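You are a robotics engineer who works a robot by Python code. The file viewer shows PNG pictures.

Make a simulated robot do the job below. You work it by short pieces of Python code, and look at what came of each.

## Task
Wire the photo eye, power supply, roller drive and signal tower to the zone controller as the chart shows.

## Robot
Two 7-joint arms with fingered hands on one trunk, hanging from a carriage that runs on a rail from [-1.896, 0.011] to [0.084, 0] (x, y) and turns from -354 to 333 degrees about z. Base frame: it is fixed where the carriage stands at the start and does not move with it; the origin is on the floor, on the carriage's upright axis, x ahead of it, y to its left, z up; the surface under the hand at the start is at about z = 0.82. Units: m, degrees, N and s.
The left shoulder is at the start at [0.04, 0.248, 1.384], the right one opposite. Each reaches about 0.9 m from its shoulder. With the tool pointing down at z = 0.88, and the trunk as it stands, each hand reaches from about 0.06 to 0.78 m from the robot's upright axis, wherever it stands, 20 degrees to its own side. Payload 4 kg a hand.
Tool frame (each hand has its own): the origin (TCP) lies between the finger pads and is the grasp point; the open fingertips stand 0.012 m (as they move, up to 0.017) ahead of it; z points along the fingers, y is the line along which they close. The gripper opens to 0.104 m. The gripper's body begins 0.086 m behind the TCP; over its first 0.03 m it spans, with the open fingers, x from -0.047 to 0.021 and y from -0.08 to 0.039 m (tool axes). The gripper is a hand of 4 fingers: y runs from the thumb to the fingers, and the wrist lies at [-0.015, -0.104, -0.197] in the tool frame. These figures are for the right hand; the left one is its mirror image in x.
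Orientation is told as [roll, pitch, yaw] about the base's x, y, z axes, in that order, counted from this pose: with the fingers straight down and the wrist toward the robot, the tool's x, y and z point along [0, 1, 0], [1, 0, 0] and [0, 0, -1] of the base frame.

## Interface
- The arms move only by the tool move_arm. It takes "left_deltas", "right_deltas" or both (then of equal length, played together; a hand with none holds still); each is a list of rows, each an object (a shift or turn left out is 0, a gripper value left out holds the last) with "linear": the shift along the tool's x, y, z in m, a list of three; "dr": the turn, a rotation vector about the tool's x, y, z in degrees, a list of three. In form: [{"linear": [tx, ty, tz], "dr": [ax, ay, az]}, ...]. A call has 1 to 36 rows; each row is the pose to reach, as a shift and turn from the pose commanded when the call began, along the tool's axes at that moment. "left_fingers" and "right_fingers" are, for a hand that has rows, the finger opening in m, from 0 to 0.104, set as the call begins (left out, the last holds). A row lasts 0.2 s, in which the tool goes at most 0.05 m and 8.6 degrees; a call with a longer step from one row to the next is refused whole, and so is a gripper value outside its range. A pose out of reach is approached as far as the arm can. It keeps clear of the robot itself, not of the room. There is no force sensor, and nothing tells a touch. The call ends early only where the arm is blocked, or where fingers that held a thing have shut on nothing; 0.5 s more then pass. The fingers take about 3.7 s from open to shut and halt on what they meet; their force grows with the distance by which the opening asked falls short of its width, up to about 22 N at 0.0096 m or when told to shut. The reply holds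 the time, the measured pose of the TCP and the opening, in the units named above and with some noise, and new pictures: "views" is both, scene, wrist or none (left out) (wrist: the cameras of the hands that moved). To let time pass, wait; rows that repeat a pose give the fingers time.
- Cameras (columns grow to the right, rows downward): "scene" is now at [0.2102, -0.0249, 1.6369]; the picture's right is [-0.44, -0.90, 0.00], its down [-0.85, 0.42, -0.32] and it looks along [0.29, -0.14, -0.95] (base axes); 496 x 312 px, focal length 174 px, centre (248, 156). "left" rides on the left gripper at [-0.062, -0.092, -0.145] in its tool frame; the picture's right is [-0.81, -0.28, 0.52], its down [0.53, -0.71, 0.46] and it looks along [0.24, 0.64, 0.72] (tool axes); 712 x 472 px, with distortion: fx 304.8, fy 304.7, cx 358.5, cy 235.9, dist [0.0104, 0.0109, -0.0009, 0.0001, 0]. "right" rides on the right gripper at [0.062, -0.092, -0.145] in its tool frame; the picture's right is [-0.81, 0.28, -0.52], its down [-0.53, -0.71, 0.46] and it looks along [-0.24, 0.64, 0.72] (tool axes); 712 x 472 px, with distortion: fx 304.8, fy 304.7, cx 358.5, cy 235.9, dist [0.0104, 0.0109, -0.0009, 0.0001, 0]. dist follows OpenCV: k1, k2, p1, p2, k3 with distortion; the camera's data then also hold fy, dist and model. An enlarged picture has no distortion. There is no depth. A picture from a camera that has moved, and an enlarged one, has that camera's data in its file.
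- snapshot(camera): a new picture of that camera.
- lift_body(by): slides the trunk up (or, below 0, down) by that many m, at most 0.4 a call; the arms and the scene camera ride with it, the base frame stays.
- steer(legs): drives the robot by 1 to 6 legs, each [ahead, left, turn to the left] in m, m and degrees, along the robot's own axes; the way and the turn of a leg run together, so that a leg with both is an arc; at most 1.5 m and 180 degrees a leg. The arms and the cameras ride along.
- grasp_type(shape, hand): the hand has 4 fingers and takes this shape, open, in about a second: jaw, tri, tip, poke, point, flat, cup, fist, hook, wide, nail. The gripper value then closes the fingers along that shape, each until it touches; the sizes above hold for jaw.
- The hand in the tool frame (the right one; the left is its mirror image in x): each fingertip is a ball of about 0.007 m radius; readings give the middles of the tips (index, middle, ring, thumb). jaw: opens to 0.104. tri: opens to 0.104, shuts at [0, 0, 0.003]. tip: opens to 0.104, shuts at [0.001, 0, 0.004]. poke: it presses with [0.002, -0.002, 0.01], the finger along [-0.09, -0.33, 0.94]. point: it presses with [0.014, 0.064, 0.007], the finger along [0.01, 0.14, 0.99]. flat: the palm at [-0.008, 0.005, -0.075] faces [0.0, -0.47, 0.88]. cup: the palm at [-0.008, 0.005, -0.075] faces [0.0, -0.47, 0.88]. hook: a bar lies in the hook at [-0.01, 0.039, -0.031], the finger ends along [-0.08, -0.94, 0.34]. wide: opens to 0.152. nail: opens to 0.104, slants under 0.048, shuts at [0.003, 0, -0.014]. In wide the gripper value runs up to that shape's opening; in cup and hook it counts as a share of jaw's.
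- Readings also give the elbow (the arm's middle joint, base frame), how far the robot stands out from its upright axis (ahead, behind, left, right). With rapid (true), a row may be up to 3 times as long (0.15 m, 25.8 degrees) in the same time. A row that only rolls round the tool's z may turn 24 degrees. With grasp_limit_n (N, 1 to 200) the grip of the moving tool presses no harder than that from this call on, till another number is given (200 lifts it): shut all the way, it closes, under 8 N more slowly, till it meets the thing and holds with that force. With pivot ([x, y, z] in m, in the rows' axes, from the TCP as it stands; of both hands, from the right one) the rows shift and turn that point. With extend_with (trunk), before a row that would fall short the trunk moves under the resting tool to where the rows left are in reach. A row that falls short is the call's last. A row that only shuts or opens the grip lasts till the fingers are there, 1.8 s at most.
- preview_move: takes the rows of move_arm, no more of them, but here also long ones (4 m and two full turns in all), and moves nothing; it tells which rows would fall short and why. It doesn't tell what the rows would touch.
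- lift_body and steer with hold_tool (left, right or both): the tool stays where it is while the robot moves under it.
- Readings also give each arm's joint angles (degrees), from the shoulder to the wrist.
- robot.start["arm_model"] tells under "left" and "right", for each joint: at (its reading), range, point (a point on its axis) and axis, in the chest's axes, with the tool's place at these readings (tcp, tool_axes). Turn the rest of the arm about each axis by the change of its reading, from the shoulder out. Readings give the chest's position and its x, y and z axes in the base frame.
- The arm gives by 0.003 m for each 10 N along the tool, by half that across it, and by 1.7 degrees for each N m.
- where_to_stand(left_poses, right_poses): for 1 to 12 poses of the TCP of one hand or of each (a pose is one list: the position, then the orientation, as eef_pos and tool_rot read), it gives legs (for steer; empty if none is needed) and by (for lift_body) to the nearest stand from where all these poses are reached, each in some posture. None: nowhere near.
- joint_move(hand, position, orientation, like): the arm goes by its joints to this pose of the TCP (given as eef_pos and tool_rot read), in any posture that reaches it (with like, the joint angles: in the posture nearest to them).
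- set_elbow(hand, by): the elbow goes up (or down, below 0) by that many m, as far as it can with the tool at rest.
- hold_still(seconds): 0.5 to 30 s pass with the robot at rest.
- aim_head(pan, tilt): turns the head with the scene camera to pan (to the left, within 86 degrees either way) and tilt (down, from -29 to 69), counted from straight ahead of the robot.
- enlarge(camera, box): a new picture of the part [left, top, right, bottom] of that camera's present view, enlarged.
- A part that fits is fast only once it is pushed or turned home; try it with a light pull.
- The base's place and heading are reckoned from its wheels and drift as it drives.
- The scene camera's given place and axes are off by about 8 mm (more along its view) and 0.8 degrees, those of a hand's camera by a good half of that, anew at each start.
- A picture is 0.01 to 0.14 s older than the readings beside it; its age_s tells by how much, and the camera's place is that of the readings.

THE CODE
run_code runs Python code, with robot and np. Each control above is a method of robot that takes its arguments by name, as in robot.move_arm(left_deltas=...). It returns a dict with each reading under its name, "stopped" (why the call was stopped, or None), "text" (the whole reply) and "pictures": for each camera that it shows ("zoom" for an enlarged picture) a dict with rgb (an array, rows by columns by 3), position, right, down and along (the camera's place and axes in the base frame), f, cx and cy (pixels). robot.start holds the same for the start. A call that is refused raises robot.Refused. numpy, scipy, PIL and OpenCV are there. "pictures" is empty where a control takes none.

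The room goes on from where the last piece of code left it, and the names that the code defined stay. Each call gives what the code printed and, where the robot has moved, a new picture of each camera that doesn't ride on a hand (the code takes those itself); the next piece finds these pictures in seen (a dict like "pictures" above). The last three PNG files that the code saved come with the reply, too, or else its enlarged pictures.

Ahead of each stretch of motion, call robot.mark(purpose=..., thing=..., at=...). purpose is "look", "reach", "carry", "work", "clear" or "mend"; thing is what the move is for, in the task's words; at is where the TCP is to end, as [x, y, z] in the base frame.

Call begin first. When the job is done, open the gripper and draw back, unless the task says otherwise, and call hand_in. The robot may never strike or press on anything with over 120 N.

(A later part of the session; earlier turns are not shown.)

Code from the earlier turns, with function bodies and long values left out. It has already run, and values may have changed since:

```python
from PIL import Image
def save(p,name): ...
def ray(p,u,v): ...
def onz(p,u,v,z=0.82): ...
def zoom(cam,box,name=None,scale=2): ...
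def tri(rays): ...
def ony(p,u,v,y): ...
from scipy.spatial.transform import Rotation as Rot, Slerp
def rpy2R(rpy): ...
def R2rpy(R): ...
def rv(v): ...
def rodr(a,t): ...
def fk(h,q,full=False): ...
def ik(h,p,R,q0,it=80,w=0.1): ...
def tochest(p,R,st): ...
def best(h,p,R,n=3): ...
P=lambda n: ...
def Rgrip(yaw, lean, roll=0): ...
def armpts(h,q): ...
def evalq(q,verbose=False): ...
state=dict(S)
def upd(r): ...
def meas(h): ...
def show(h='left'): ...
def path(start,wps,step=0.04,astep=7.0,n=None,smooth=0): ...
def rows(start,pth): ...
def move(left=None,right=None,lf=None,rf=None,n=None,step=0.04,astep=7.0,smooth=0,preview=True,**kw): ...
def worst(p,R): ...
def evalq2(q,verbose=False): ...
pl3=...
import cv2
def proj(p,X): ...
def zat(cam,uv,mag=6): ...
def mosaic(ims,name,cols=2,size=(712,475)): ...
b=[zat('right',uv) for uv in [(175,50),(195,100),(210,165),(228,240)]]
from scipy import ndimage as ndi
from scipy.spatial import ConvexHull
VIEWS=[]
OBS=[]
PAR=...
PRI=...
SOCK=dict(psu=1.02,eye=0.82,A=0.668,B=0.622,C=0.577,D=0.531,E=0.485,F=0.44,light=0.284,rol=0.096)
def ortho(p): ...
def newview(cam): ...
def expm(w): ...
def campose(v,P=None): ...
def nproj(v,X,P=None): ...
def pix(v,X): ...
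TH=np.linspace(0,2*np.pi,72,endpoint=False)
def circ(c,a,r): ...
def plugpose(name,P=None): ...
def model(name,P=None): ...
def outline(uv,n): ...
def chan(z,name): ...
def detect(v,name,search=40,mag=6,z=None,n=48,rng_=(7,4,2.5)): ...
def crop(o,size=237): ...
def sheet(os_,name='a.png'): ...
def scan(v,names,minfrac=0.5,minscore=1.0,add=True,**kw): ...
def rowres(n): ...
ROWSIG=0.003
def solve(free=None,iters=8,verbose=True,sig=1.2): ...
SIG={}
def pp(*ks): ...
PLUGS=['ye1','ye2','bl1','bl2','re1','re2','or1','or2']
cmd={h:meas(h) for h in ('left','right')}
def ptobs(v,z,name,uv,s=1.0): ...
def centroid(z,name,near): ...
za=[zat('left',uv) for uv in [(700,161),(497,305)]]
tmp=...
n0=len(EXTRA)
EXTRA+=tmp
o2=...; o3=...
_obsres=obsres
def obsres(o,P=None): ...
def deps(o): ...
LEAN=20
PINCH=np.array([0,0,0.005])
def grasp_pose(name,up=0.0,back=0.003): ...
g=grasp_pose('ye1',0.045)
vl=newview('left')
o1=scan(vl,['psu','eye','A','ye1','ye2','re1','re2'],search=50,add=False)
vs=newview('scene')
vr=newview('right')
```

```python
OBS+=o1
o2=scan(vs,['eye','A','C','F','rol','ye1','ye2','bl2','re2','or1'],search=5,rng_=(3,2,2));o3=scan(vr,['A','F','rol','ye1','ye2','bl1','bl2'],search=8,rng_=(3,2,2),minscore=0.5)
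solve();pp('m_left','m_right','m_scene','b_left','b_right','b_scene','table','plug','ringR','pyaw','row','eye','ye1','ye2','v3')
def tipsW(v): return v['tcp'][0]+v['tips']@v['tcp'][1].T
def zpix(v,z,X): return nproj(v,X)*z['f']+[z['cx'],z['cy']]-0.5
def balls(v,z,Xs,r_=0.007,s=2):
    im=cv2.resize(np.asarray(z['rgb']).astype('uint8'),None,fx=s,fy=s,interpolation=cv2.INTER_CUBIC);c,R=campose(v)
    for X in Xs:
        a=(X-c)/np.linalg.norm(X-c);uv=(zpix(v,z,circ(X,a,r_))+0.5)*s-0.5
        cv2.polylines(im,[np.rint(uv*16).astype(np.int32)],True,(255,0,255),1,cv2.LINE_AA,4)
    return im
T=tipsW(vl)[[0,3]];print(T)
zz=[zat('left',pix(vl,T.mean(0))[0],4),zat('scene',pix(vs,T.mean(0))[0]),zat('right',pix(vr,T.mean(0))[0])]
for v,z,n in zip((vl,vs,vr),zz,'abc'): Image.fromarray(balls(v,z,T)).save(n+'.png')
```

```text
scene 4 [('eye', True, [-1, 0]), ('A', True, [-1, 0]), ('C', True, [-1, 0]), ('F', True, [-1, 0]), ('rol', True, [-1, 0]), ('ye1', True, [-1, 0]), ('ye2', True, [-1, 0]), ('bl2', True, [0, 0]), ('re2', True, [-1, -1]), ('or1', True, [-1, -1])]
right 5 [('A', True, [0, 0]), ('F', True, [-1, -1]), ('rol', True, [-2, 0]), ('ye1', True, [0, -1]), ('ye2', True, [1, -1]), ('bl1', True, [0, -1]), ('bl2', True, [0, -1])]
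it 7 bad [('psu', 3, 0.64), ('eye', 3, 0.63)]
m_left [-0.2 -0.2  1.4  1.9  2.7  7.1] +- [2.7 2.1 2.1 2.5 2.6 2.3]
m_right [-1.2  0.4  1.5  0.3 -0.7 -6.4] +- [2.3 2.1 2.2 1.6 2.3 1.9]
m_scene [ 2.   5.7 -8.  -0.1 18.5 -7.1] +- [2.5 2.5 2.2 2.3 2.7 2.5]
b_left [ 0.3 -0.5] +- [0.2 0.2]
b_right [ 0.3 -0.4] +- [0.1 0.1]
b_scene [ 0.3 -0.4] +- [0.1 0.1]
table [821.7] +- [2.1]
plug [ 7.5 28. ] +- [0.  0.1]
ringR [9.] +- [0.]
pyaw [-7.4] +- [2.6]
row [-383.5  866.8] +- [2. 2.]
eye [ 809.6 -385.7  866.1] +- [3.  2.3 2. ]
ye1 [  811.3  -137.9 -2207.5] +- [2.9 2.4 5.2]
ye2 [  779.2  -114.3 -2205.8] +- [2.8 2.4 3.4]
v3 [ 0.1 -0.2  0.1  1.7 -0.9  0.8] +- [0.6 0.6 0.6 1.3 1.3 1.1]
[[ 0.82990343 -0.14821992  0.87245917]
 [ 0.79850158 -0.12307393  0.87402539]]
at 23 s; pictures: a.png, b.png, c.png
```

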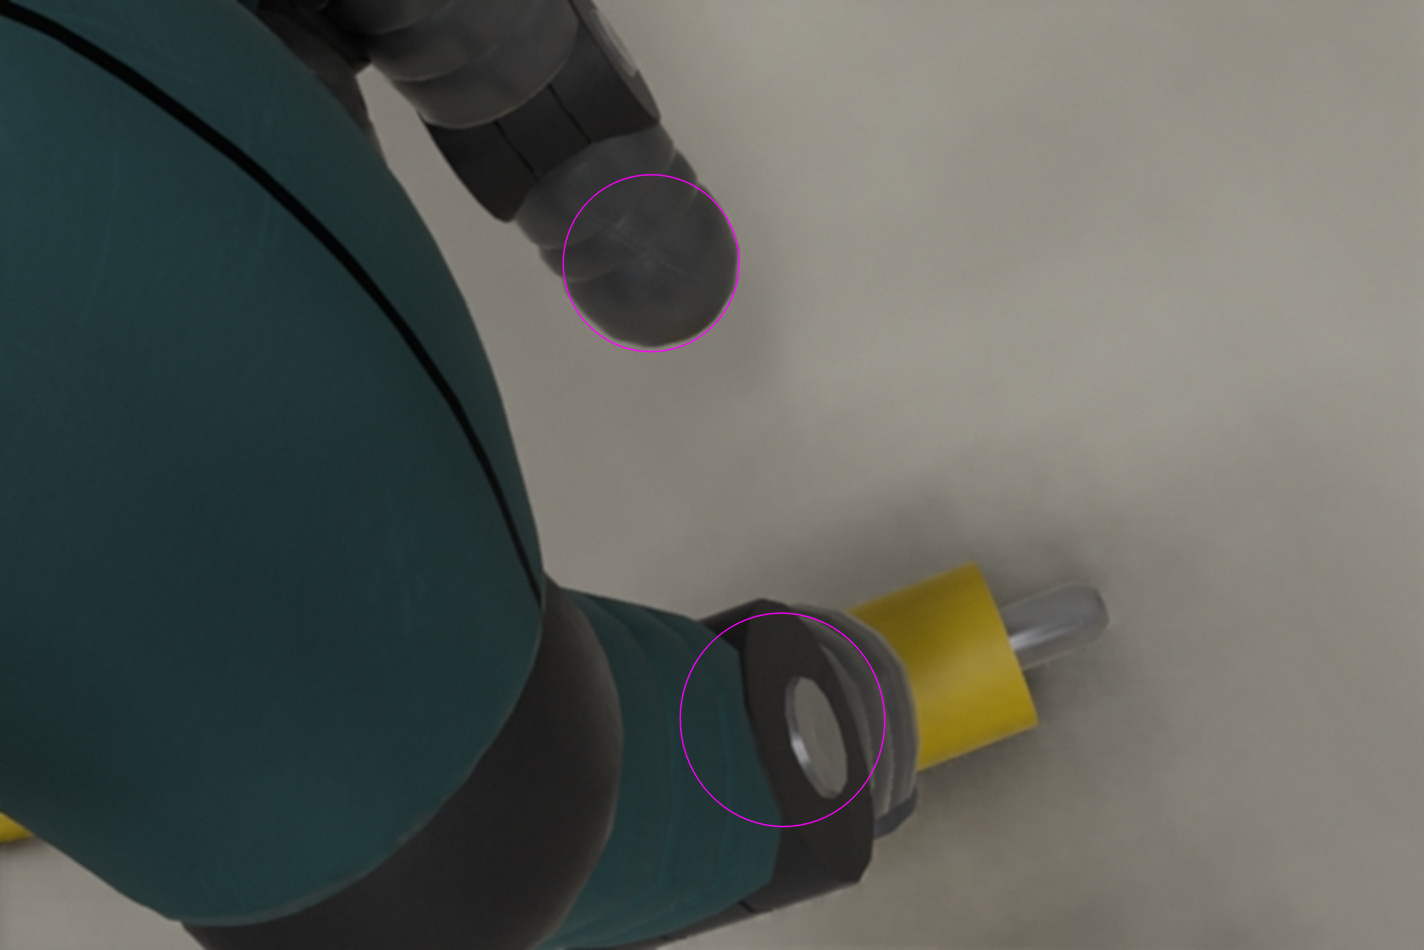

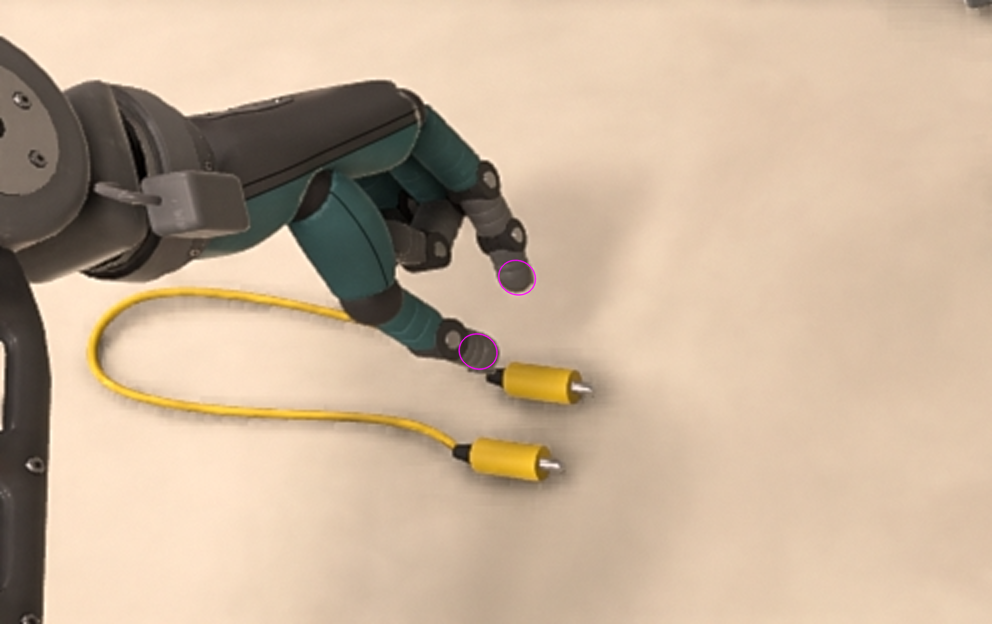

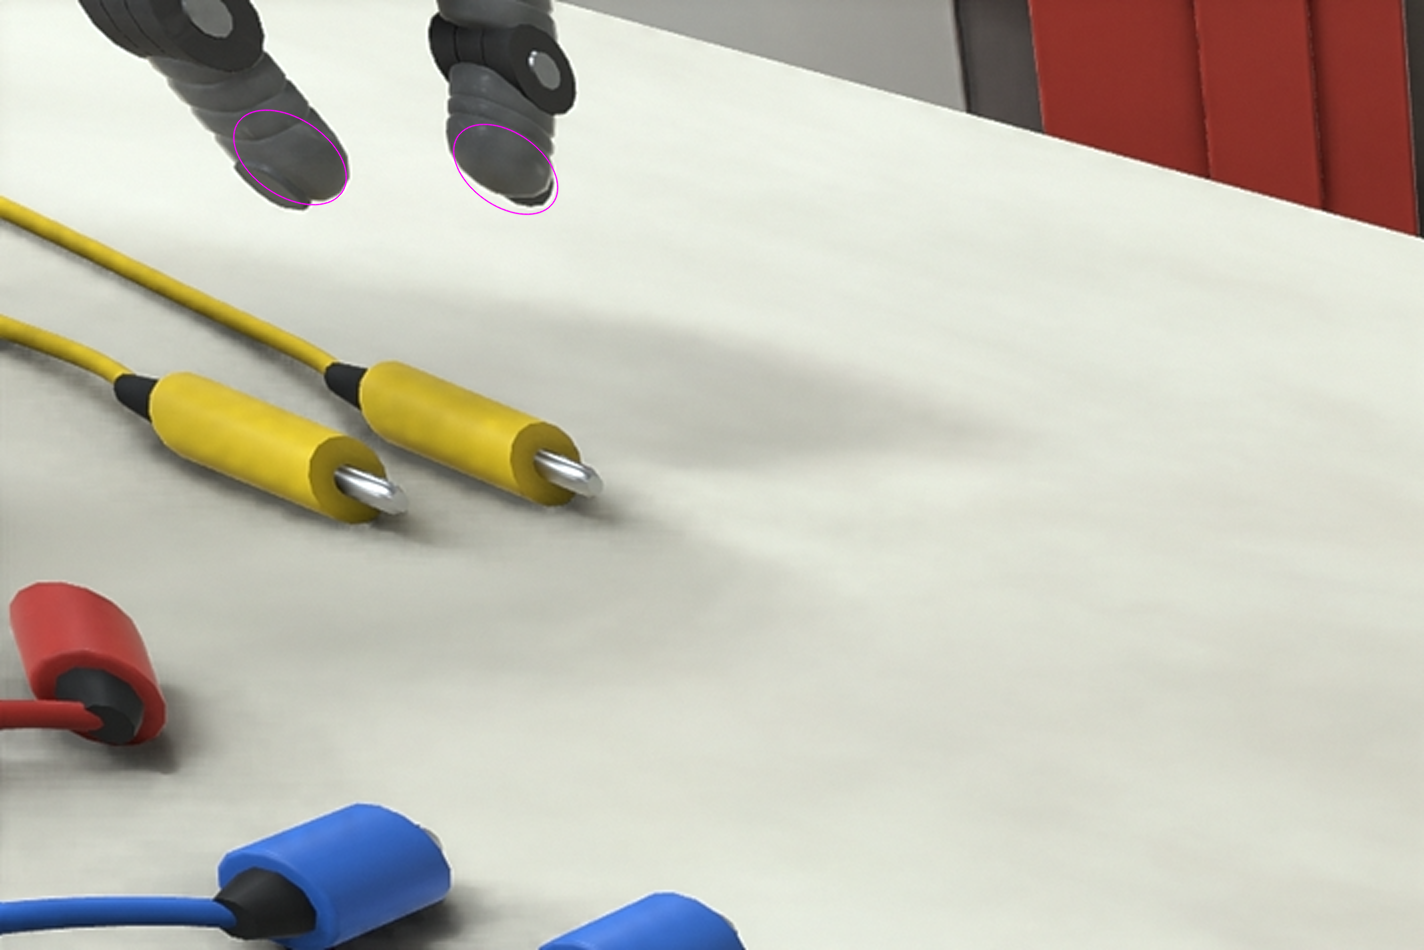

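```python
T2=T.copy();T2[0]+=vl['tcp'][1]@[0,0.0003,-0.0013]
c_,R_=campose(vl);PINCHC=R_.T@(T2.mean(0)-c_);RTC=R_.T@vl['tcp'][1];print(PINCHC)
PINCH=np.array([-0.0004,-0.0005,0.003])
def pinchW(v): c,R=campose(v);return c+R@PINCHC
def shift(d,dR=None,about=None):
    p,R=cmd['left']
    if dR is None: return p+np.array(d),R
    about=p+R@PINCH
    return about+dR@(p-about)+np.array(d),dR@R
c,a=plugpose('ye1');d=c-0.003*a+[0,0,0.0008]+0.0007*cmd['left'][1][:,1]-pinchW(vl);print(d)
r=move(left=[shift(d)],lf=0.022,n=4);print(state['left_fingertips'])
def threeviews(X,name='a.png',ml=4):
    global vl,vs,vr,zz
    vl=newview('left');vs=newview('scene');vr=newview('right')
    zz=[zat('left',pix(vl,X)[0],ml),zat('scene',pix(vs,X)[0]),zat('right',pix(vr,X)[0])]
    ims=[zz[0]['rgb']]
    for v,z in ((vs,zz[1]),(vr,zz[2])):
        cc=zpix(v,z,X)[0];s=712/(0.13*z['f']/((X-campose(v)[0])@campose(v)[1][:,2]))
        ims.append(cv2.warpAffine(np.asarray(z['rgb']).astype('uint8'),np.array([[s,0,356-s*cc[0]],[0,s,260-s*cc[1]]]),(712,475),flags=cv2.INTER_CUBIC))
    mosaic(ims+[vl['pic']],name)
threeviews(c)
```

```text
[0.00049592 0.03574089 0.18037493]
[-0.00077211 -0.00039114 -0.04386643]
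t 23.7 left [0.8152, -0.1339, 0.8326] [-20.2, 0.0, -36.5] gap 0.0203 q [-14.4, 18.2, 62.0, 88.8, 49.9, -67.0, -14.5] elbow [0.4427, 0.0979, 0.9923] chest [0.0793, -0.0006, 1.2891] stopped None
   err mm [-1.1  0.9 -1.6] deg [-0.16  0.12 -0.18]
[[0.0, 0.0182, 0.0047], [0.0081, -0.004, -0.0468], [0.0241, -0.0068, -0.0549], [-0.0002, -0.0176, 0.0026]]
at 24 s; pictures: scene, a.png
```

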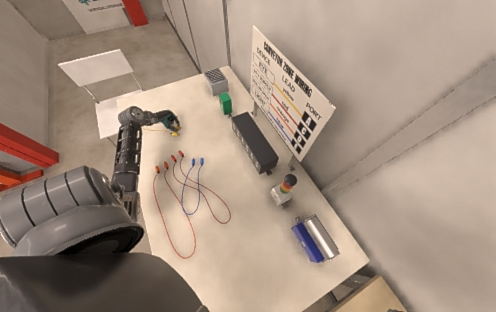

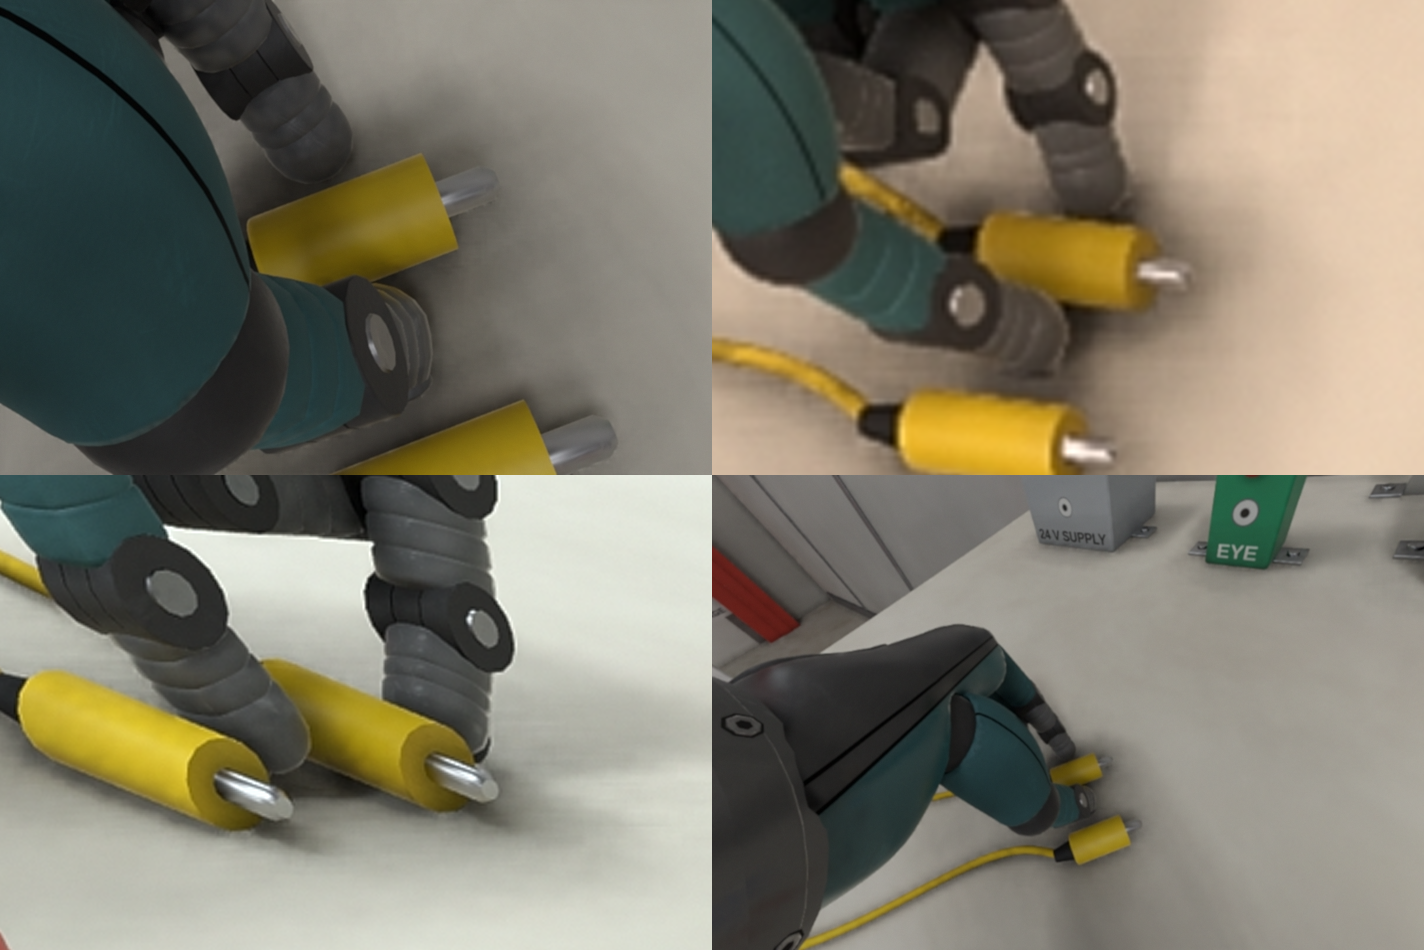

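```python
o1=scan(vl,['psu','eye','ye1','ye2'],search=25);solve();print('pinch-plug',(pinchW(vl)-plugpose('ye1')[0])*1000);pp('table','ye1','ye2','eye')
def grip(w,n=1):
    r=robot.move_arm(left_deltas=[{'linear':[0,0,0]}]*n,left_fingers=w);upd(r);show();print(state['left_fingertips']);return r
grip(0.0)
threeviews(c)
```

```text
left 6 [('psu', True, [-3, 8]), ('eye', True, [-12, 7]), ('ye1', True, [-11, -4]), ('ye2', True, [-12, -8])]
it 7 bad [('psu', 3, 0.62), ('eye', 3, 0.53), ('psu', 6, 0.78), ('eye', 6, 0.52)]
pinch-plug [1.94588555 1.67432382 0.71961718]
table [821.] +- [2.]
ye1 [  812.6  -137.9 -2207.4] +- [2.8 2.5 4. ]
ye2 [  780.4  -114.2 -2206.3] +- [2.8 2.4 3.1]
eye [ 810.9 -386.1  865.5] +- [2.9 2.3 2. ]
t 25.1 left [0.8152, -0.1337, 0.8331] [-20.0, 0.0, -36.4] gap 0.0063 q [-14.5, 18.2, 62.0, 89.0, 49.9, -67.0, -14.4] elbow [0.4427, 0.0979, 0.9923] chest [0.0793, -0.0007, 1.2891] stopped None
[[-0.0006, 0.011, 0.0044], [0.0079, -0.0039, -0.0533], [0.0253, -0.0067, -0.0605], [0.001, -0.012, 0.0033]]
at 25 s; pictures: scene, a.png
```

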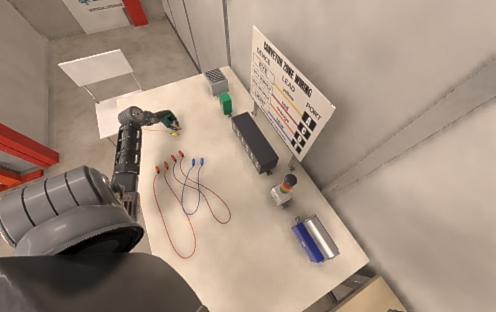

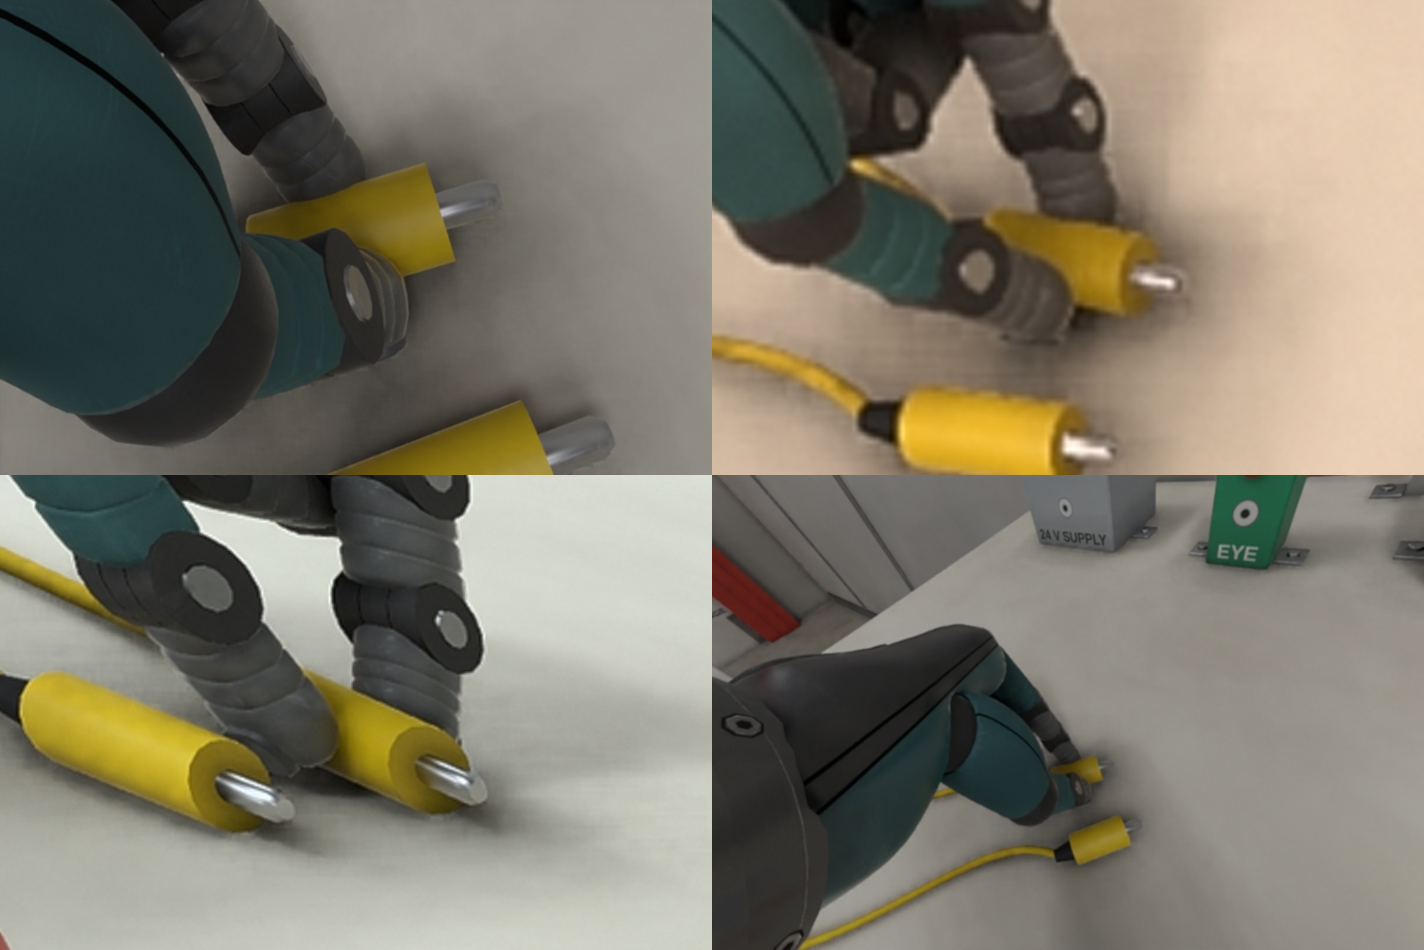

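```python
HN=[0]
def newheld(col,c,a):
    HN[0]+=1;n='%sH%d'%(col,HN[0]);PAR[n]=np.r_[c,np.arctan2(a[1],a[0]),np.arcsin(a[2])];PRI[n]=(PAR[n].copy(),np.r_[[0.004]*3,0.15,0.15]);return n
def fitheld(col,c,a,views,search=(25,6,8)):
    n=newheld(col,c,a);zs_={}
    for rep in range(3):
        OBS[:]=[o for o in OBS if o['name']!=n];out=[]
        for v in views:
            s={'left':search[0],'scene':search[1],'right':search[2]}[v['cam']]
            o=detect(v,n,search=s if rep==0 else max(2,s//3),z=zs_.get(v['id']),rng_=((10,5,3) if rep==0 else (5,3,2.5)) if v['cam']=='left' else (3,2,2),n=72 if v['cam']=='left' else 48)
            if o is None: continue
            zs_[v['id']]=o['z'];out.append(o)
            if o['frac']>0.25 and o['score']>0.6: OBS.append(o)
        solve(free=[n],verbose=False,iters=12)
    print(n,(PAR[n][:3]*1000).round(1),np.degrees(PAR[n][3:]).round(1),'+-',(SIG[n][:3]*1000).round(1),np.degrees(SIG[n][3:]).round(1));return n,out
def sethold(v,n):
    c,R=campose(v);pc,pa=plugpose(n);HOLD[:]=[R.T@(pc-c),R.T@pa]
    d=RTC.T@(HOLD[0]-PINCHC);print('plug in tool from pinch mm',(d*1000).round(1),'axis',(RTC.T@HOLD[1]).round(3))
HOLD=[None,None]
def heldW(v): c,R=campose(v);return c+R@HOLD[0],R@HOLD[1]
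def minrot(a,b):
    w=np.cross(a,b);return expm(w/max(np.linalg.norm(w),1e-12)*np.arctan2(np.linalg.norm(w),a@b))
def inward(): y=PAR['pyaw'][0];return np.array([np.sin(y),-np.cos(y),0])
def place(v,sock,gap,roll=0,dz=0):
    # command pose that puts the held plug's front face `gap` before the socket
    pc,pa=heldW(v);n=inward()
    Rz=rv([0,0,np.degrees(np.arctan2(n[1],n[0])-np.arctan2(pa[1],pa[0]))]);dR=rv(n*roll)@minrot(Rz@pa,n)@Rz
    tgt=PAR[sock]-n*(gap+0.014)+[0,0,dz]
    tcp=pinchW(v)-cmd['left'][1]@PINCH;off=cmd['left'][0]-tcp
    return tgt+dR@(tcp-pc)+off,dR@cmd['left'][1]
def register(v,names,search=8):
    o=scan(v,names,search=search,rng_=(7,4,2.5) if v['cam']=='left' else (3,2,2),minscore=1.0,minfrac=0.7)
    if any(x['used'] for x in o): solve(free=['v%d'%v['id']],verbose=False)
    return o
register(vl,['psu','eye','ye2'],20);register(vs,['A','F','rol','ye2','bl2','or1']);register(vr,['A','F','rol','ye2','bl2'])
n,out=fitheld('ye',*plugpose('ye1'),[vl,vs,vr]);sheet(out,'b.png');sethold(vl,n)
g=place(vl,'eye',0.03);print(g[0],R2rpy(g[1]))
robot.mark(purpose='carry',thing='yellow lead to the photo eye',at=place(vl,'eye',0)[0].round(3).tolist())
def play(pth,**kw):
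    args={'left_deltas':rows(cmd['left'],pth)}
    t=robot.preview_move(**args)['text']
    if not t.startswith('every row is in reach'): print('NOT MOVED:',t);raise RuntimeError('preview')
    r=robot.move_arm(**args,**kw);upd(r);cmd['left']=(np.array(pth[-1][0]),np.array(pth[-1][1]))
    p,R=meas('left');show();print('   err mm',((p-cmd['left'][0])*1000).round(1),'deg',np.degrees(Rot.from_matrix(R@cmd['left'][1].T).as_rotvec()).round(2),'tips',state['left_fingertips'][0],state['left_fingertips'][3])
    if r['stopped']: print(r['text'])
    return r
def bez(start,goal,c1,c2,n=None,step=0.035,astep=6.5,rot=(0.05,1.0),nmin=4):
    # flowing path with eased ends; c1, c2 are offsets of the inner control points from start and goal
    P=[start[0],start[0]+np.array(c1),goal[0]+np.array(c2),goal[0]];t=np.linspace(0,1,200)[:,None]
    B=(1-t)**3*P[0]+3*t*(1-t)**2*P[1]+3*t*t*(1-t)*P[2]+t**3*P[3];s=np.r_[0,np.cumsum(np.linalg.norm(np.diff(B,axis=0),axis=1))]
    ang=np.degrees(Rot.from_matrix(start[1].T@goal[1]).magnitude())
    n=n or max(nmin,int(np.ceil(1.25*max(s[-1]/step,ang/astep/(rot[1]-rot[0])))))
    w=np.minimum(1,np.minimum(np.arange(n)+1,np.arange(n)[::-1]+1)/3);u=np.cumsum(w)/w.sum()
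    pos=np.array([np.interp(u*s[-1],s,B[:,i]) for i in range(3)]).T
    Rs=Slerp([0,1],Rot.from_matrix([start[1],goal[1]]))(np.clip((u-rot[0])/(rot[1]-rot[0]),0,1)).as_matrix()
    return list(zip(pos,Rs))
assert abs(R2rpy(g[1])[2])<10 and abs(R2rpy(g[1])[0]+20)<6
play(bez(cmd['left'],g,[0,0,0.07],[0,0.06,0.0]))
threeviews(PAR['eye']+[0,0.025,0])
```

```text
left 9 [('psu', True, [-2, 5]), ('eye', True, [-7, 4]), ('ye2', True, [-6, -5])]
scene 10 [('A', True, [-1, 0]), ('F', True, [-1, 0]), ('rol', True, [-1, 0]), ('ye2', True, [-1, 0]), ('bl2', True, [0, 0]), ('or1', True, [0, 0])]
right 11 [('A', True, [0, 0]), ('F', True, [-1, 0]), ('rol', True, [-2, 0]), ('ye2', True, [0, -1]), ('bl2', True, [0, -1])]
yeH1 [ 812.1 -137.5  828.5] [-131.2    0.2] +- [0.1 0.1 0.1] [0.4 0.5]
plug in tool from pinch mm [-2.  -1.1  2.1] axis [-0.937 -0.082  0.339]
[ 0.8130086  -0.33751658  0.8712799 ] [-1.97688212e+01 -1.95556339e-02  4.39917227e+00]
t 27.5 left [0.8107, -0.336, 0.8715] [-19.8, -0.2, 4.1] gap 0.0062 q [9.4, 12.5, 37.2, 90.7, -10.1, -66.8, 51.9] elbow [0.4352, -0.0421, 0.9853] chest [0.08, -0.0002, 1.2883] stopped None
   err mm [-2.3  1.5  0.2] deg [-0.02 -0.18 -0.3 ] tips [-0.0006, 0.011, 0.0044] [0.0008, -0.0117, 0.003]
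at 27 s; pictures: scene, b.png, a.png
```

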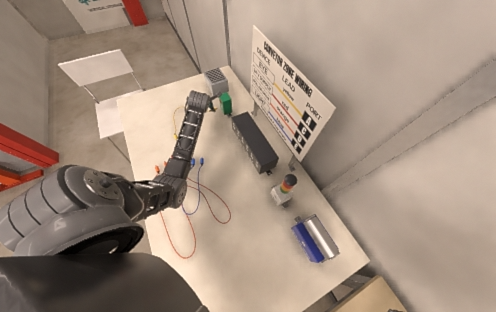

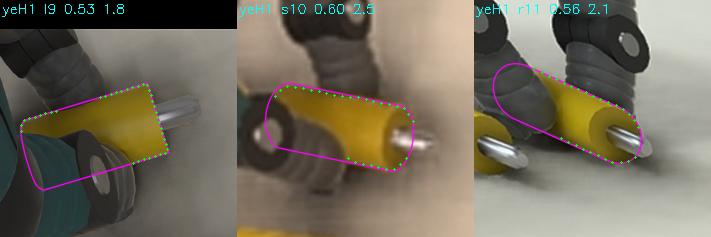

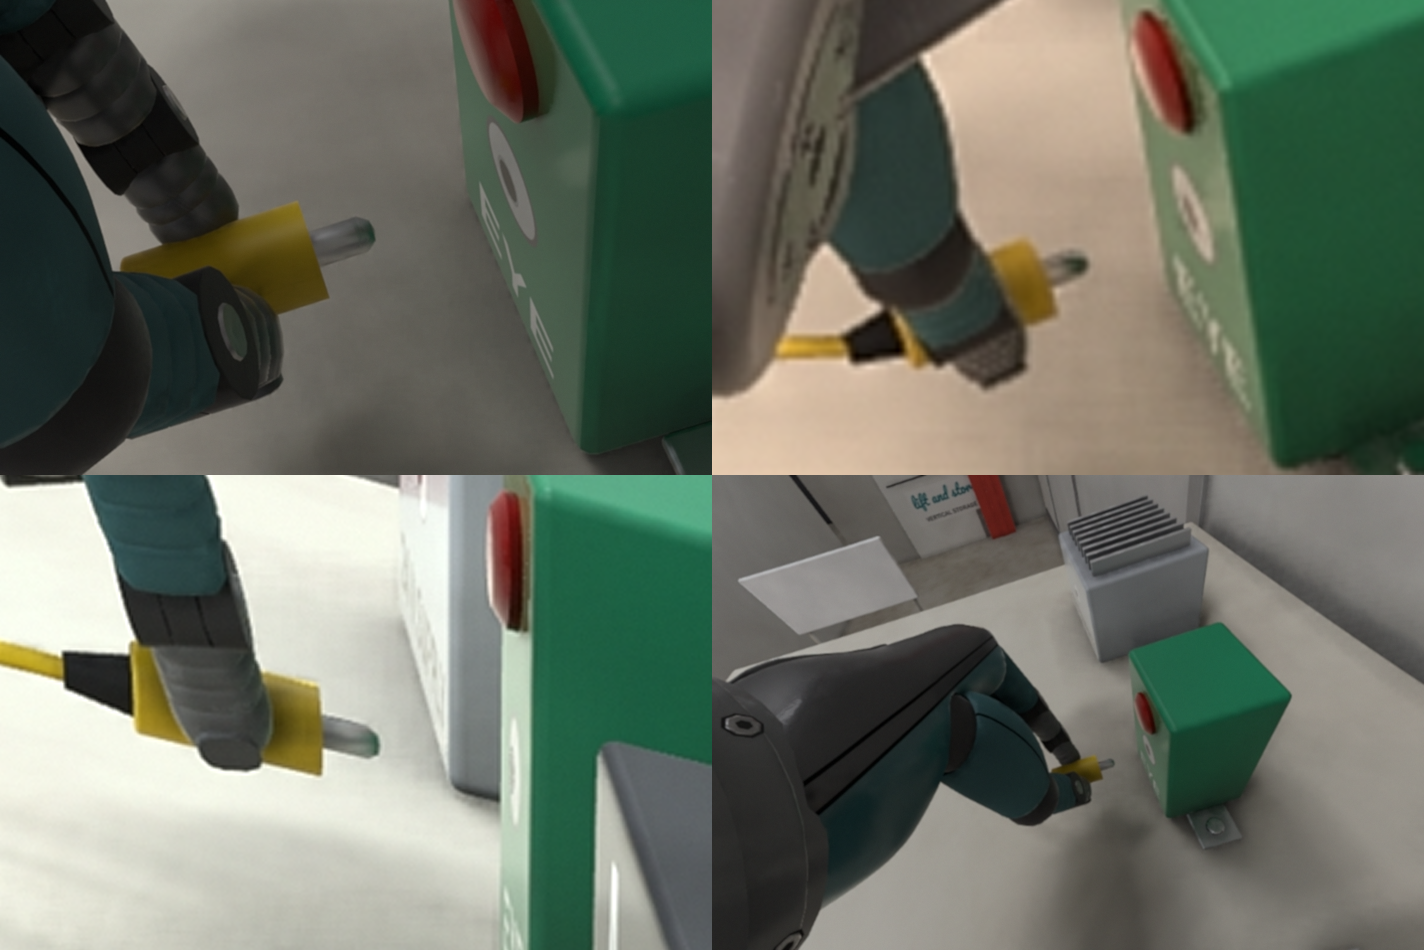

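```python
o1=register(vl,['eye'],30);o2=register(vs,['eye','A','C','F','rol']);o3=register(vr,['eye','A','C','F','rol'])
solve()
n,out=fitheld('ye',*heldW(vl),[vl,vs,vr]);solve();sethold(vl,n)
def offs(n,sock):
    c,a=plugpose(n);nn=inward();tip=c+a*0.024;d=tip-PAR[sock];lat=d-nn*(d@nn)
    print('pin tip off-axis mm x %.2f z %.2f; face gap %.2f; yaw %.1f pitch %.1f'%(lat[0]*1000,lat[2]*1000,-(c+a*0.014-PAR[sock])@nn*1000,np.degrees(np.arctan2(a[1],a[0])-np.arctan2(nn[1],nn[0])),np.degrees(np.arcsin(a[2]))))
offs(n,'eye');sheet(out+o1+o2[:1]+o3[:1],'b.png');pp('eye','row','pyaw','table','m_left','plug','ringR','v%d'%vl['id'])
print([(v['id'],(v['tcp'][1].T@(v['pos']-v['tcp'][0])*1000).round(1).tolist()) for v in VIEWS if v['cam']=='left'])
```

```text
left 12 [('eye', True, [-14, -9])]
scene 13 [('eye', True, [-1, 0]), ('A', True, [-1, 0]), ('C', True, [-1, 0]), ('F', True, [0, 1]), ('rol', True, [-1, 0])]
right 14 [('eye', False, [-1, -2]), ('A', True, [-1, -1]), ('C', True, [-1, 0]), ('F', True, [-1, -1]), ('rol', True, [-2, 0])]
it 7 bad [('psu', 3, 0.62), ('eye', 3, 0.51), ('psu', 6, 0.71), ('eye', 6, 0.51), ('psu', 9, 0.74)]
yeH2 [ 810.6 -339.7  864.9] [-89.8   0.5] +- [0.1 0.1 0.2] [0.3 0.5]
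it 7 bad [('psu', 3, 0.63), ('eye', 3, 0.5), ('psu', 6, 0.71), ('eye', 6, 0.51), ('psu', 9, 0.74)]
plug in tool from pinch mm [-1.9 -0.5  3.2] axis [-0.942 -0.065  0.33 ]
pin tip off-axis mm x -0.87 z -0.36; face gap 30.91; yaw 0.7 pitch 0.5
eye [ 811.2 -384.9  865.8] +- [1.  1.  1.6]
row [-382.7  866.3] +- [1.1 1.5]
pyaw [-7.] +- [1.9]
table [821.2] +- [1.6]
m_left [-0.4  0.8  0.4  3.7 -1.7  7. ] +- [1.1 1.3 1.3 2.  1.8 1.7]
plug [ 7.5 28.1] +- [0.  0.1]
ringR [9.] +- [0.]
v12 [ 0.2  0.  -0.2 -0.3 -0.7  0.1] +- [0.6 0.6 0.6 1.5 1.4 1.4]
[(0, [-63.1, -91.9, -143.9]), (3, [-63.4, -92.8, -144.9]), (6, [-63.8, -90.6, -143.6]), (9, [-63.4, -90.6, -143.8]), (12, [-63.0, -91.1, -143.1])]
at 27 s; pictures: b.png
```

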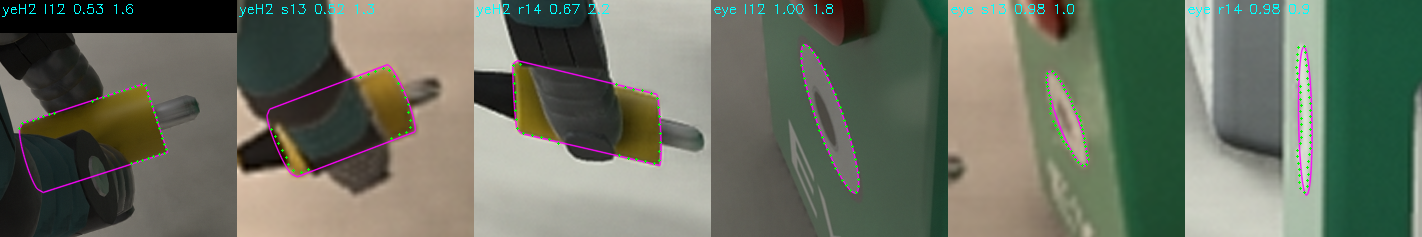

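```python
def lin(goal,n): return path(cmd['left'],[goal],n=n)
def check(col,sock,refs=('A','F','rol'),full=False,sr=(25,6,8)):
    threeviews(PAR[sock]+[0,0.015,0])
    o1=register(vl,[sock],20) if full else []
    o2=register(vs,list(refs)+([sock] if full else []),4);o3=register(vr,list(refs)+([sock] if full else []),5)
    n,out=fitheld(col,*heldW(vl),[vl,vs,vr],sr)
    if full: solve(iters=4)
    sethold(vl,n);offs(n,sock);sheet(out+[o for o in o1+o2+o3 if o['name']==sock],'b.png');print('pinch',(pinchW(vl)*1000).round(1),'cmd',(cmd['left'][0]*1000).round(1));return n
play(lin(place(vl,'eye',0.0125),3))
n=check('ye','eye',full=True)
```

```text
t 28.5 left [0.8123, -0.3568, 0.8709] [-19.5, 0.3, 3.4] gap 0.0062 q [12.2, 13.2, 35.8, 87.6, -11.1, -66.7, 52.2] elbow [0.4436, -0.0568, 0.9903] chest [0.08, -0.0004, 1.2883] stopped None
   err mm [-1.8 -0.8 -1. ] deg [-0.22  0.34 -0.27] tips [-0.0006, 0.011, 0.0044] [-0.0019, -0.0116, 0.0036]
left 15 [('eye', np.False_, [-16, 20])]
scene 16 [('A', True, [-1, 0]), ('F', True, [-1, 0]), ('rol', True, [-1, 0]), ('eye', False, [0, 1])]
right 17 [('A', True, [0, 0]), ('F', True, [-1, 0]), ('rol', True, [-1, 0]), ('eye', np.False_, [-2, -4])]
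yeH3 [ 811.5 -359.8  866. ] [-82.1   0.8] +- [0.1 0.1 0.2] [0.4 0.7]
it 3 bad [('psu', 3, 0.63), ('eye', 3, 0.52), ('psu', 6, 0.72), ('eye', 6, 0.53), ('psu', 9, 0.73), ('eye', 9, 0.51)]
plug in tool from pinch mm [-3.4 -0.9  2.5] axis [-0.943  0.076  0.325]
pin tip off-axis mm x 4.04 z 0.23; face gap 10.84; yaw 8.4 pitch 0.5
pinch [ 812.3 -356.   866.9] cmd [ 814.1 -356.   871.9]
at 29 s; pictures: scene, a.png, b.png
```

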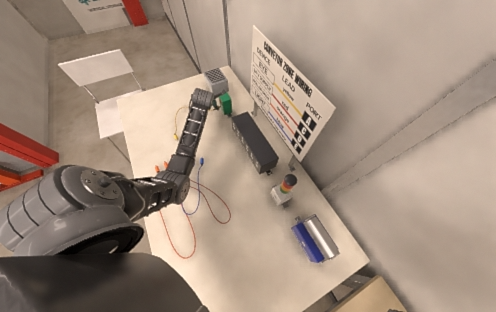

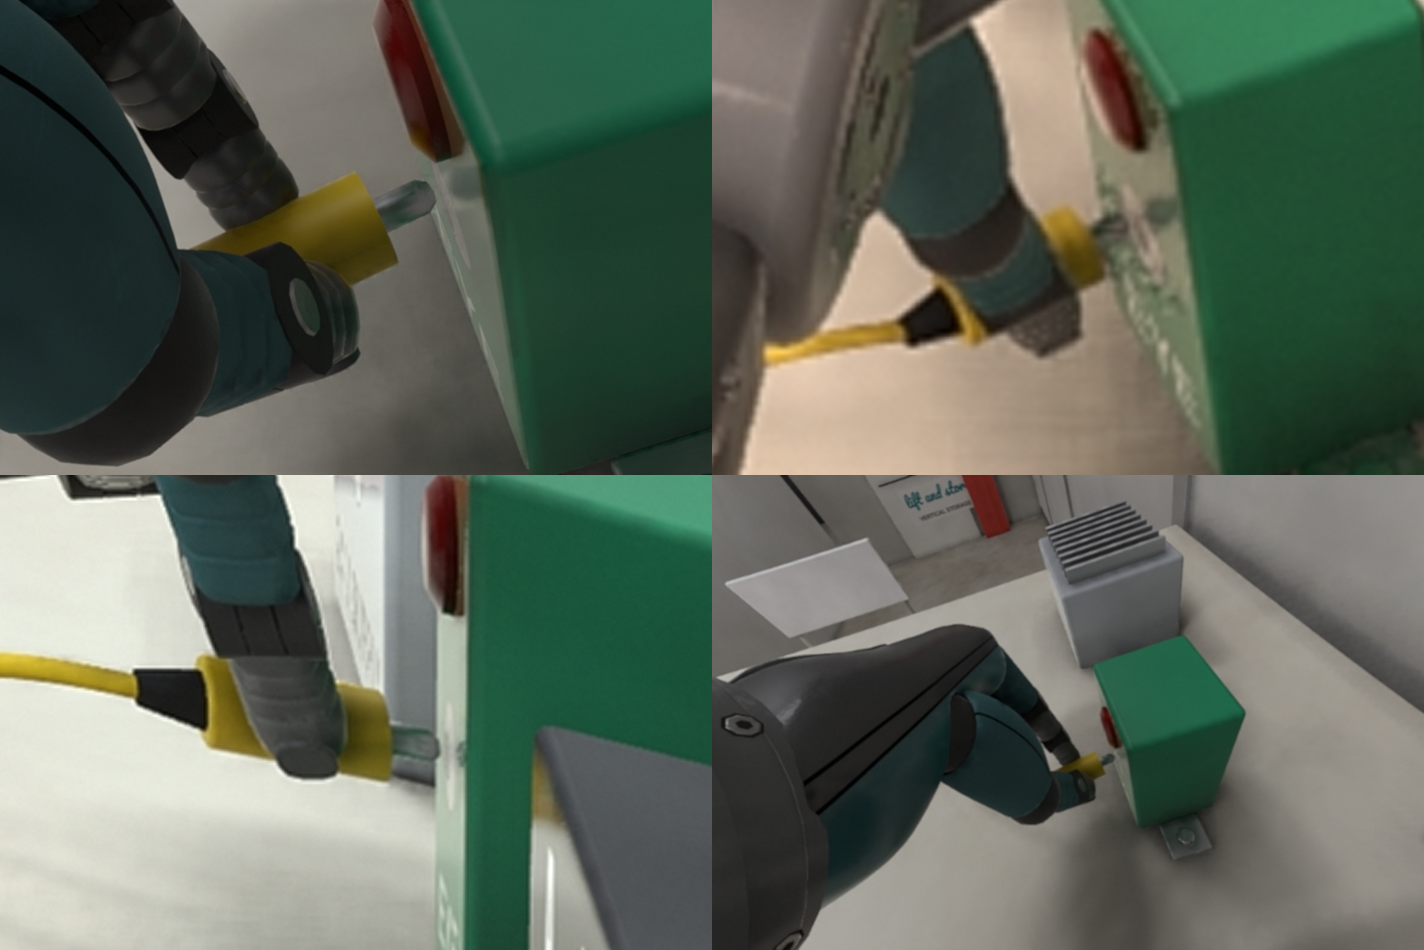

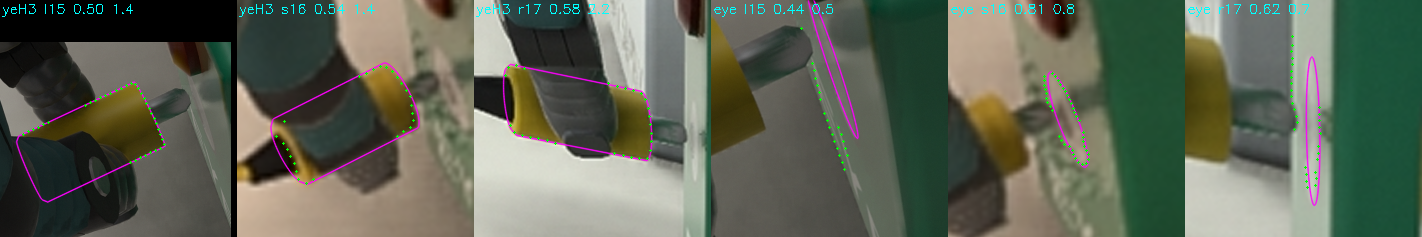

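```python
n=check('ye','eye')
z=zat('left',pix(vl,plugpose(n)[0]+plugpose(n)[1]*0.012)[0]);c,a=plugpose(n)
Image.fromarray(balls(vl,z,[c+a*(0.014+0.0065)],0.0025)).save('c.png')
```

```text
scene 19 [('A', True, [-1, 0]), ('F', True, [-1, 0]), ('rol', True, [-1, 0])]
right 20 [('A', True, [0, 0]), ('F', True, [-1, 0]), ('rol', True, [-1, 0])]
yeH4 [ 811.3 -360.   865.8] [-82.1   0.8] +- [0.1 0.1 0.2] [0.5 0.7]
plug in tool from pinch mm [-3.6 -1.1  2.3] axis [-0.945  0.074  0.32 ]
pin tip off-axis mm x 3.71 z 0.44; face gap 10.99; yaw 8.3 pitch 0.8
pinch [ 812.1 -355.8  866.8] cmd [ 814.1 -356.   871.9]
at 29 s; pictures: a.png, b.png, c.png
```

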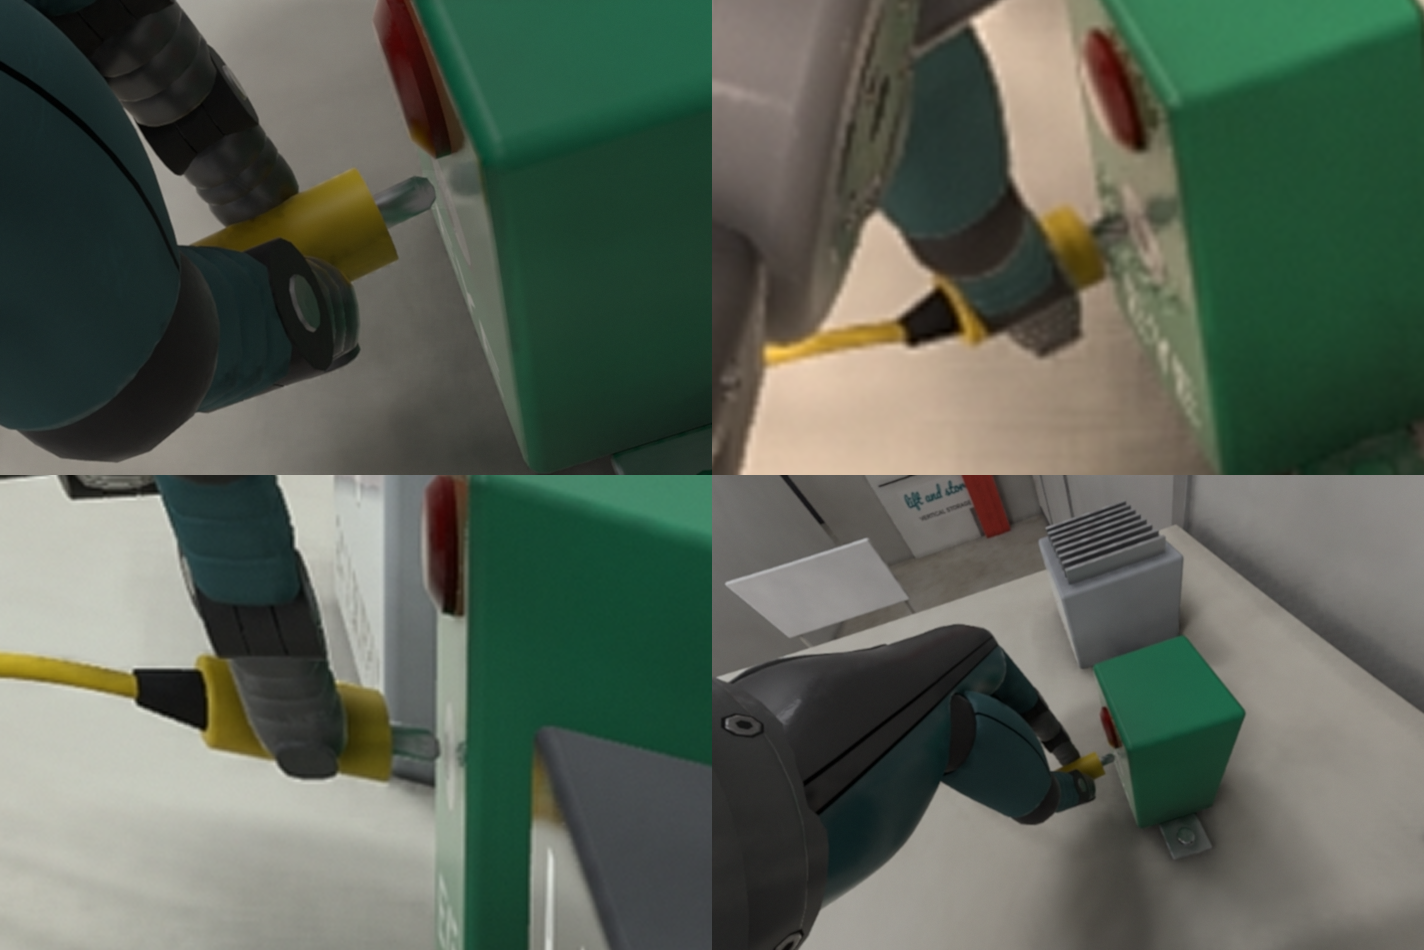

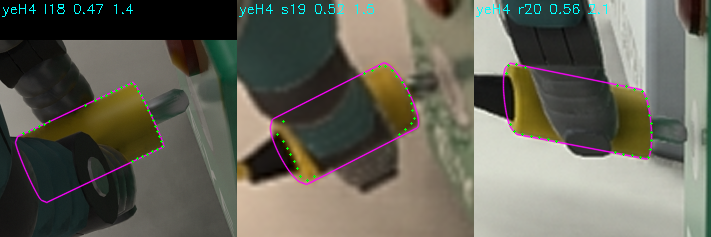

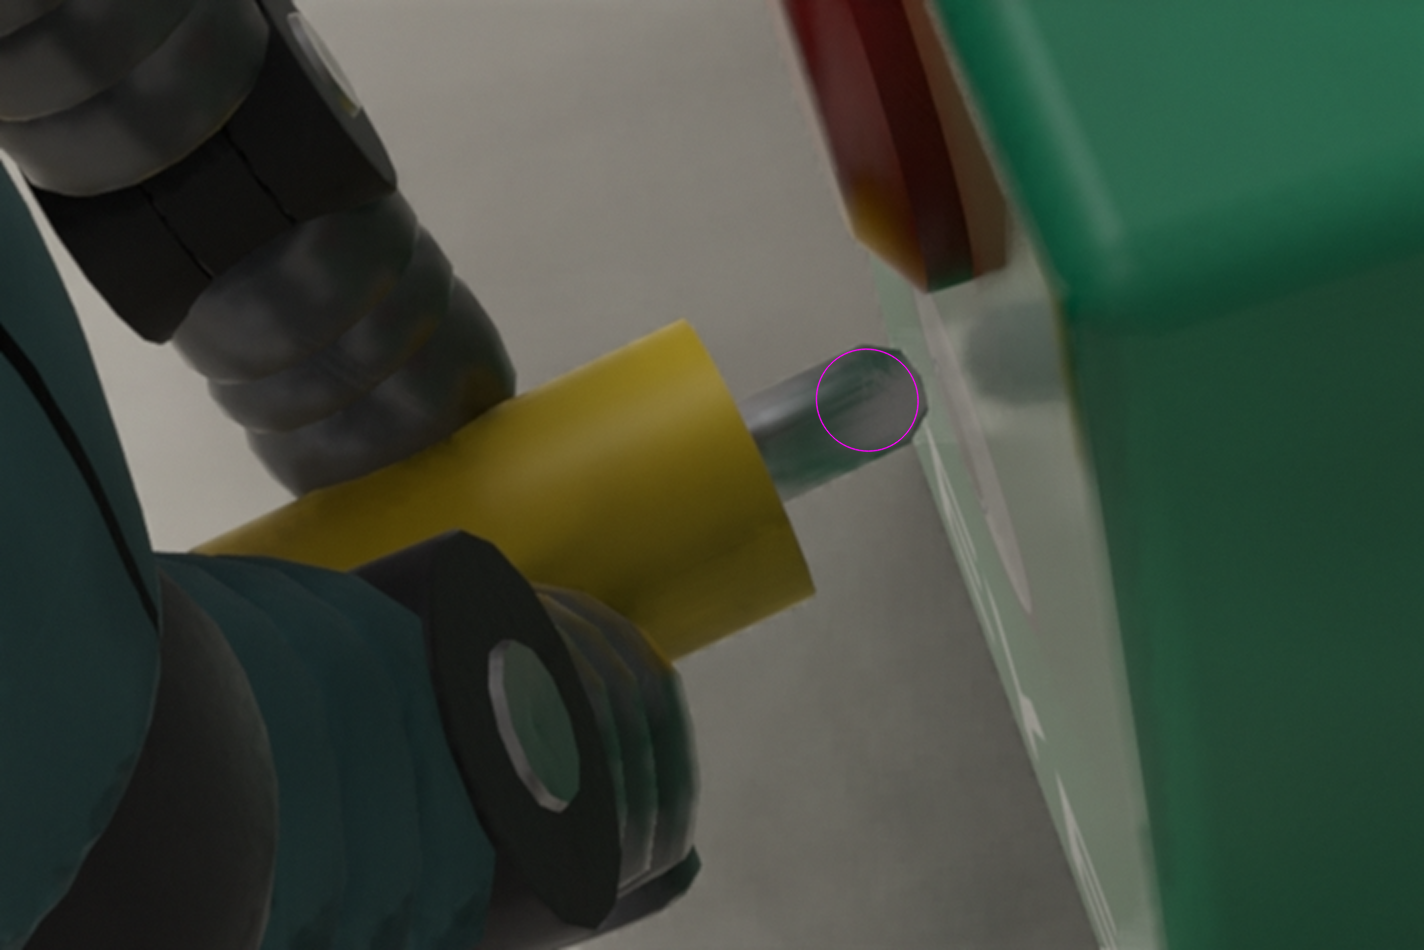

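```python
play(lin(place(vl,'eye',0.0108),2))
n=check('ye','eye')
```

```text
t 29.6 left [0.8127, -0.3563, 0.8711] [-18.6, 0.0, -4.8] gap 0.0062 q [10.4, 15.8, 35.6, 87.4, -3.1, -65.3, 43.7] elbow [0.4506, -0.0463, 0.99] chest [0.0799, -0.0002, 1.2883] stopped None
   err mm [-2.   0.  -0.7] deg [-0.08  0.   -0.16] tips [-0.0006, 0.011, 0.0044] [-0.0019, -0.0116, 0.0036]
scene 22 [('A', True, [-1, 0]), ('F', True, [0, 0]), ('rol', True, [0, 1])]
right 23 [('A', True, [0, 0]), ('F', True, [0, 0]), ('rol', True, [-1, 0])]
yeH5 [ 810.4 -360.2  866.4] [-89.5  -1.1] +- [0.1 0.1 0.2] [0.4 0.6]
plug in tool from pinch mm [-3.5 -1.4  1.7] axis [-0.937  0.091  0.337]
pin tip off-axis mm x -0.34 z 0.23; face gap 10.61; yaw 0.9 pitch -1.1
pinch [ 812.1 -356.4  866.9] cmd [ 814.7 -356.3  871.8]
at 30 s; pictures: scene, a.png, b.png
```

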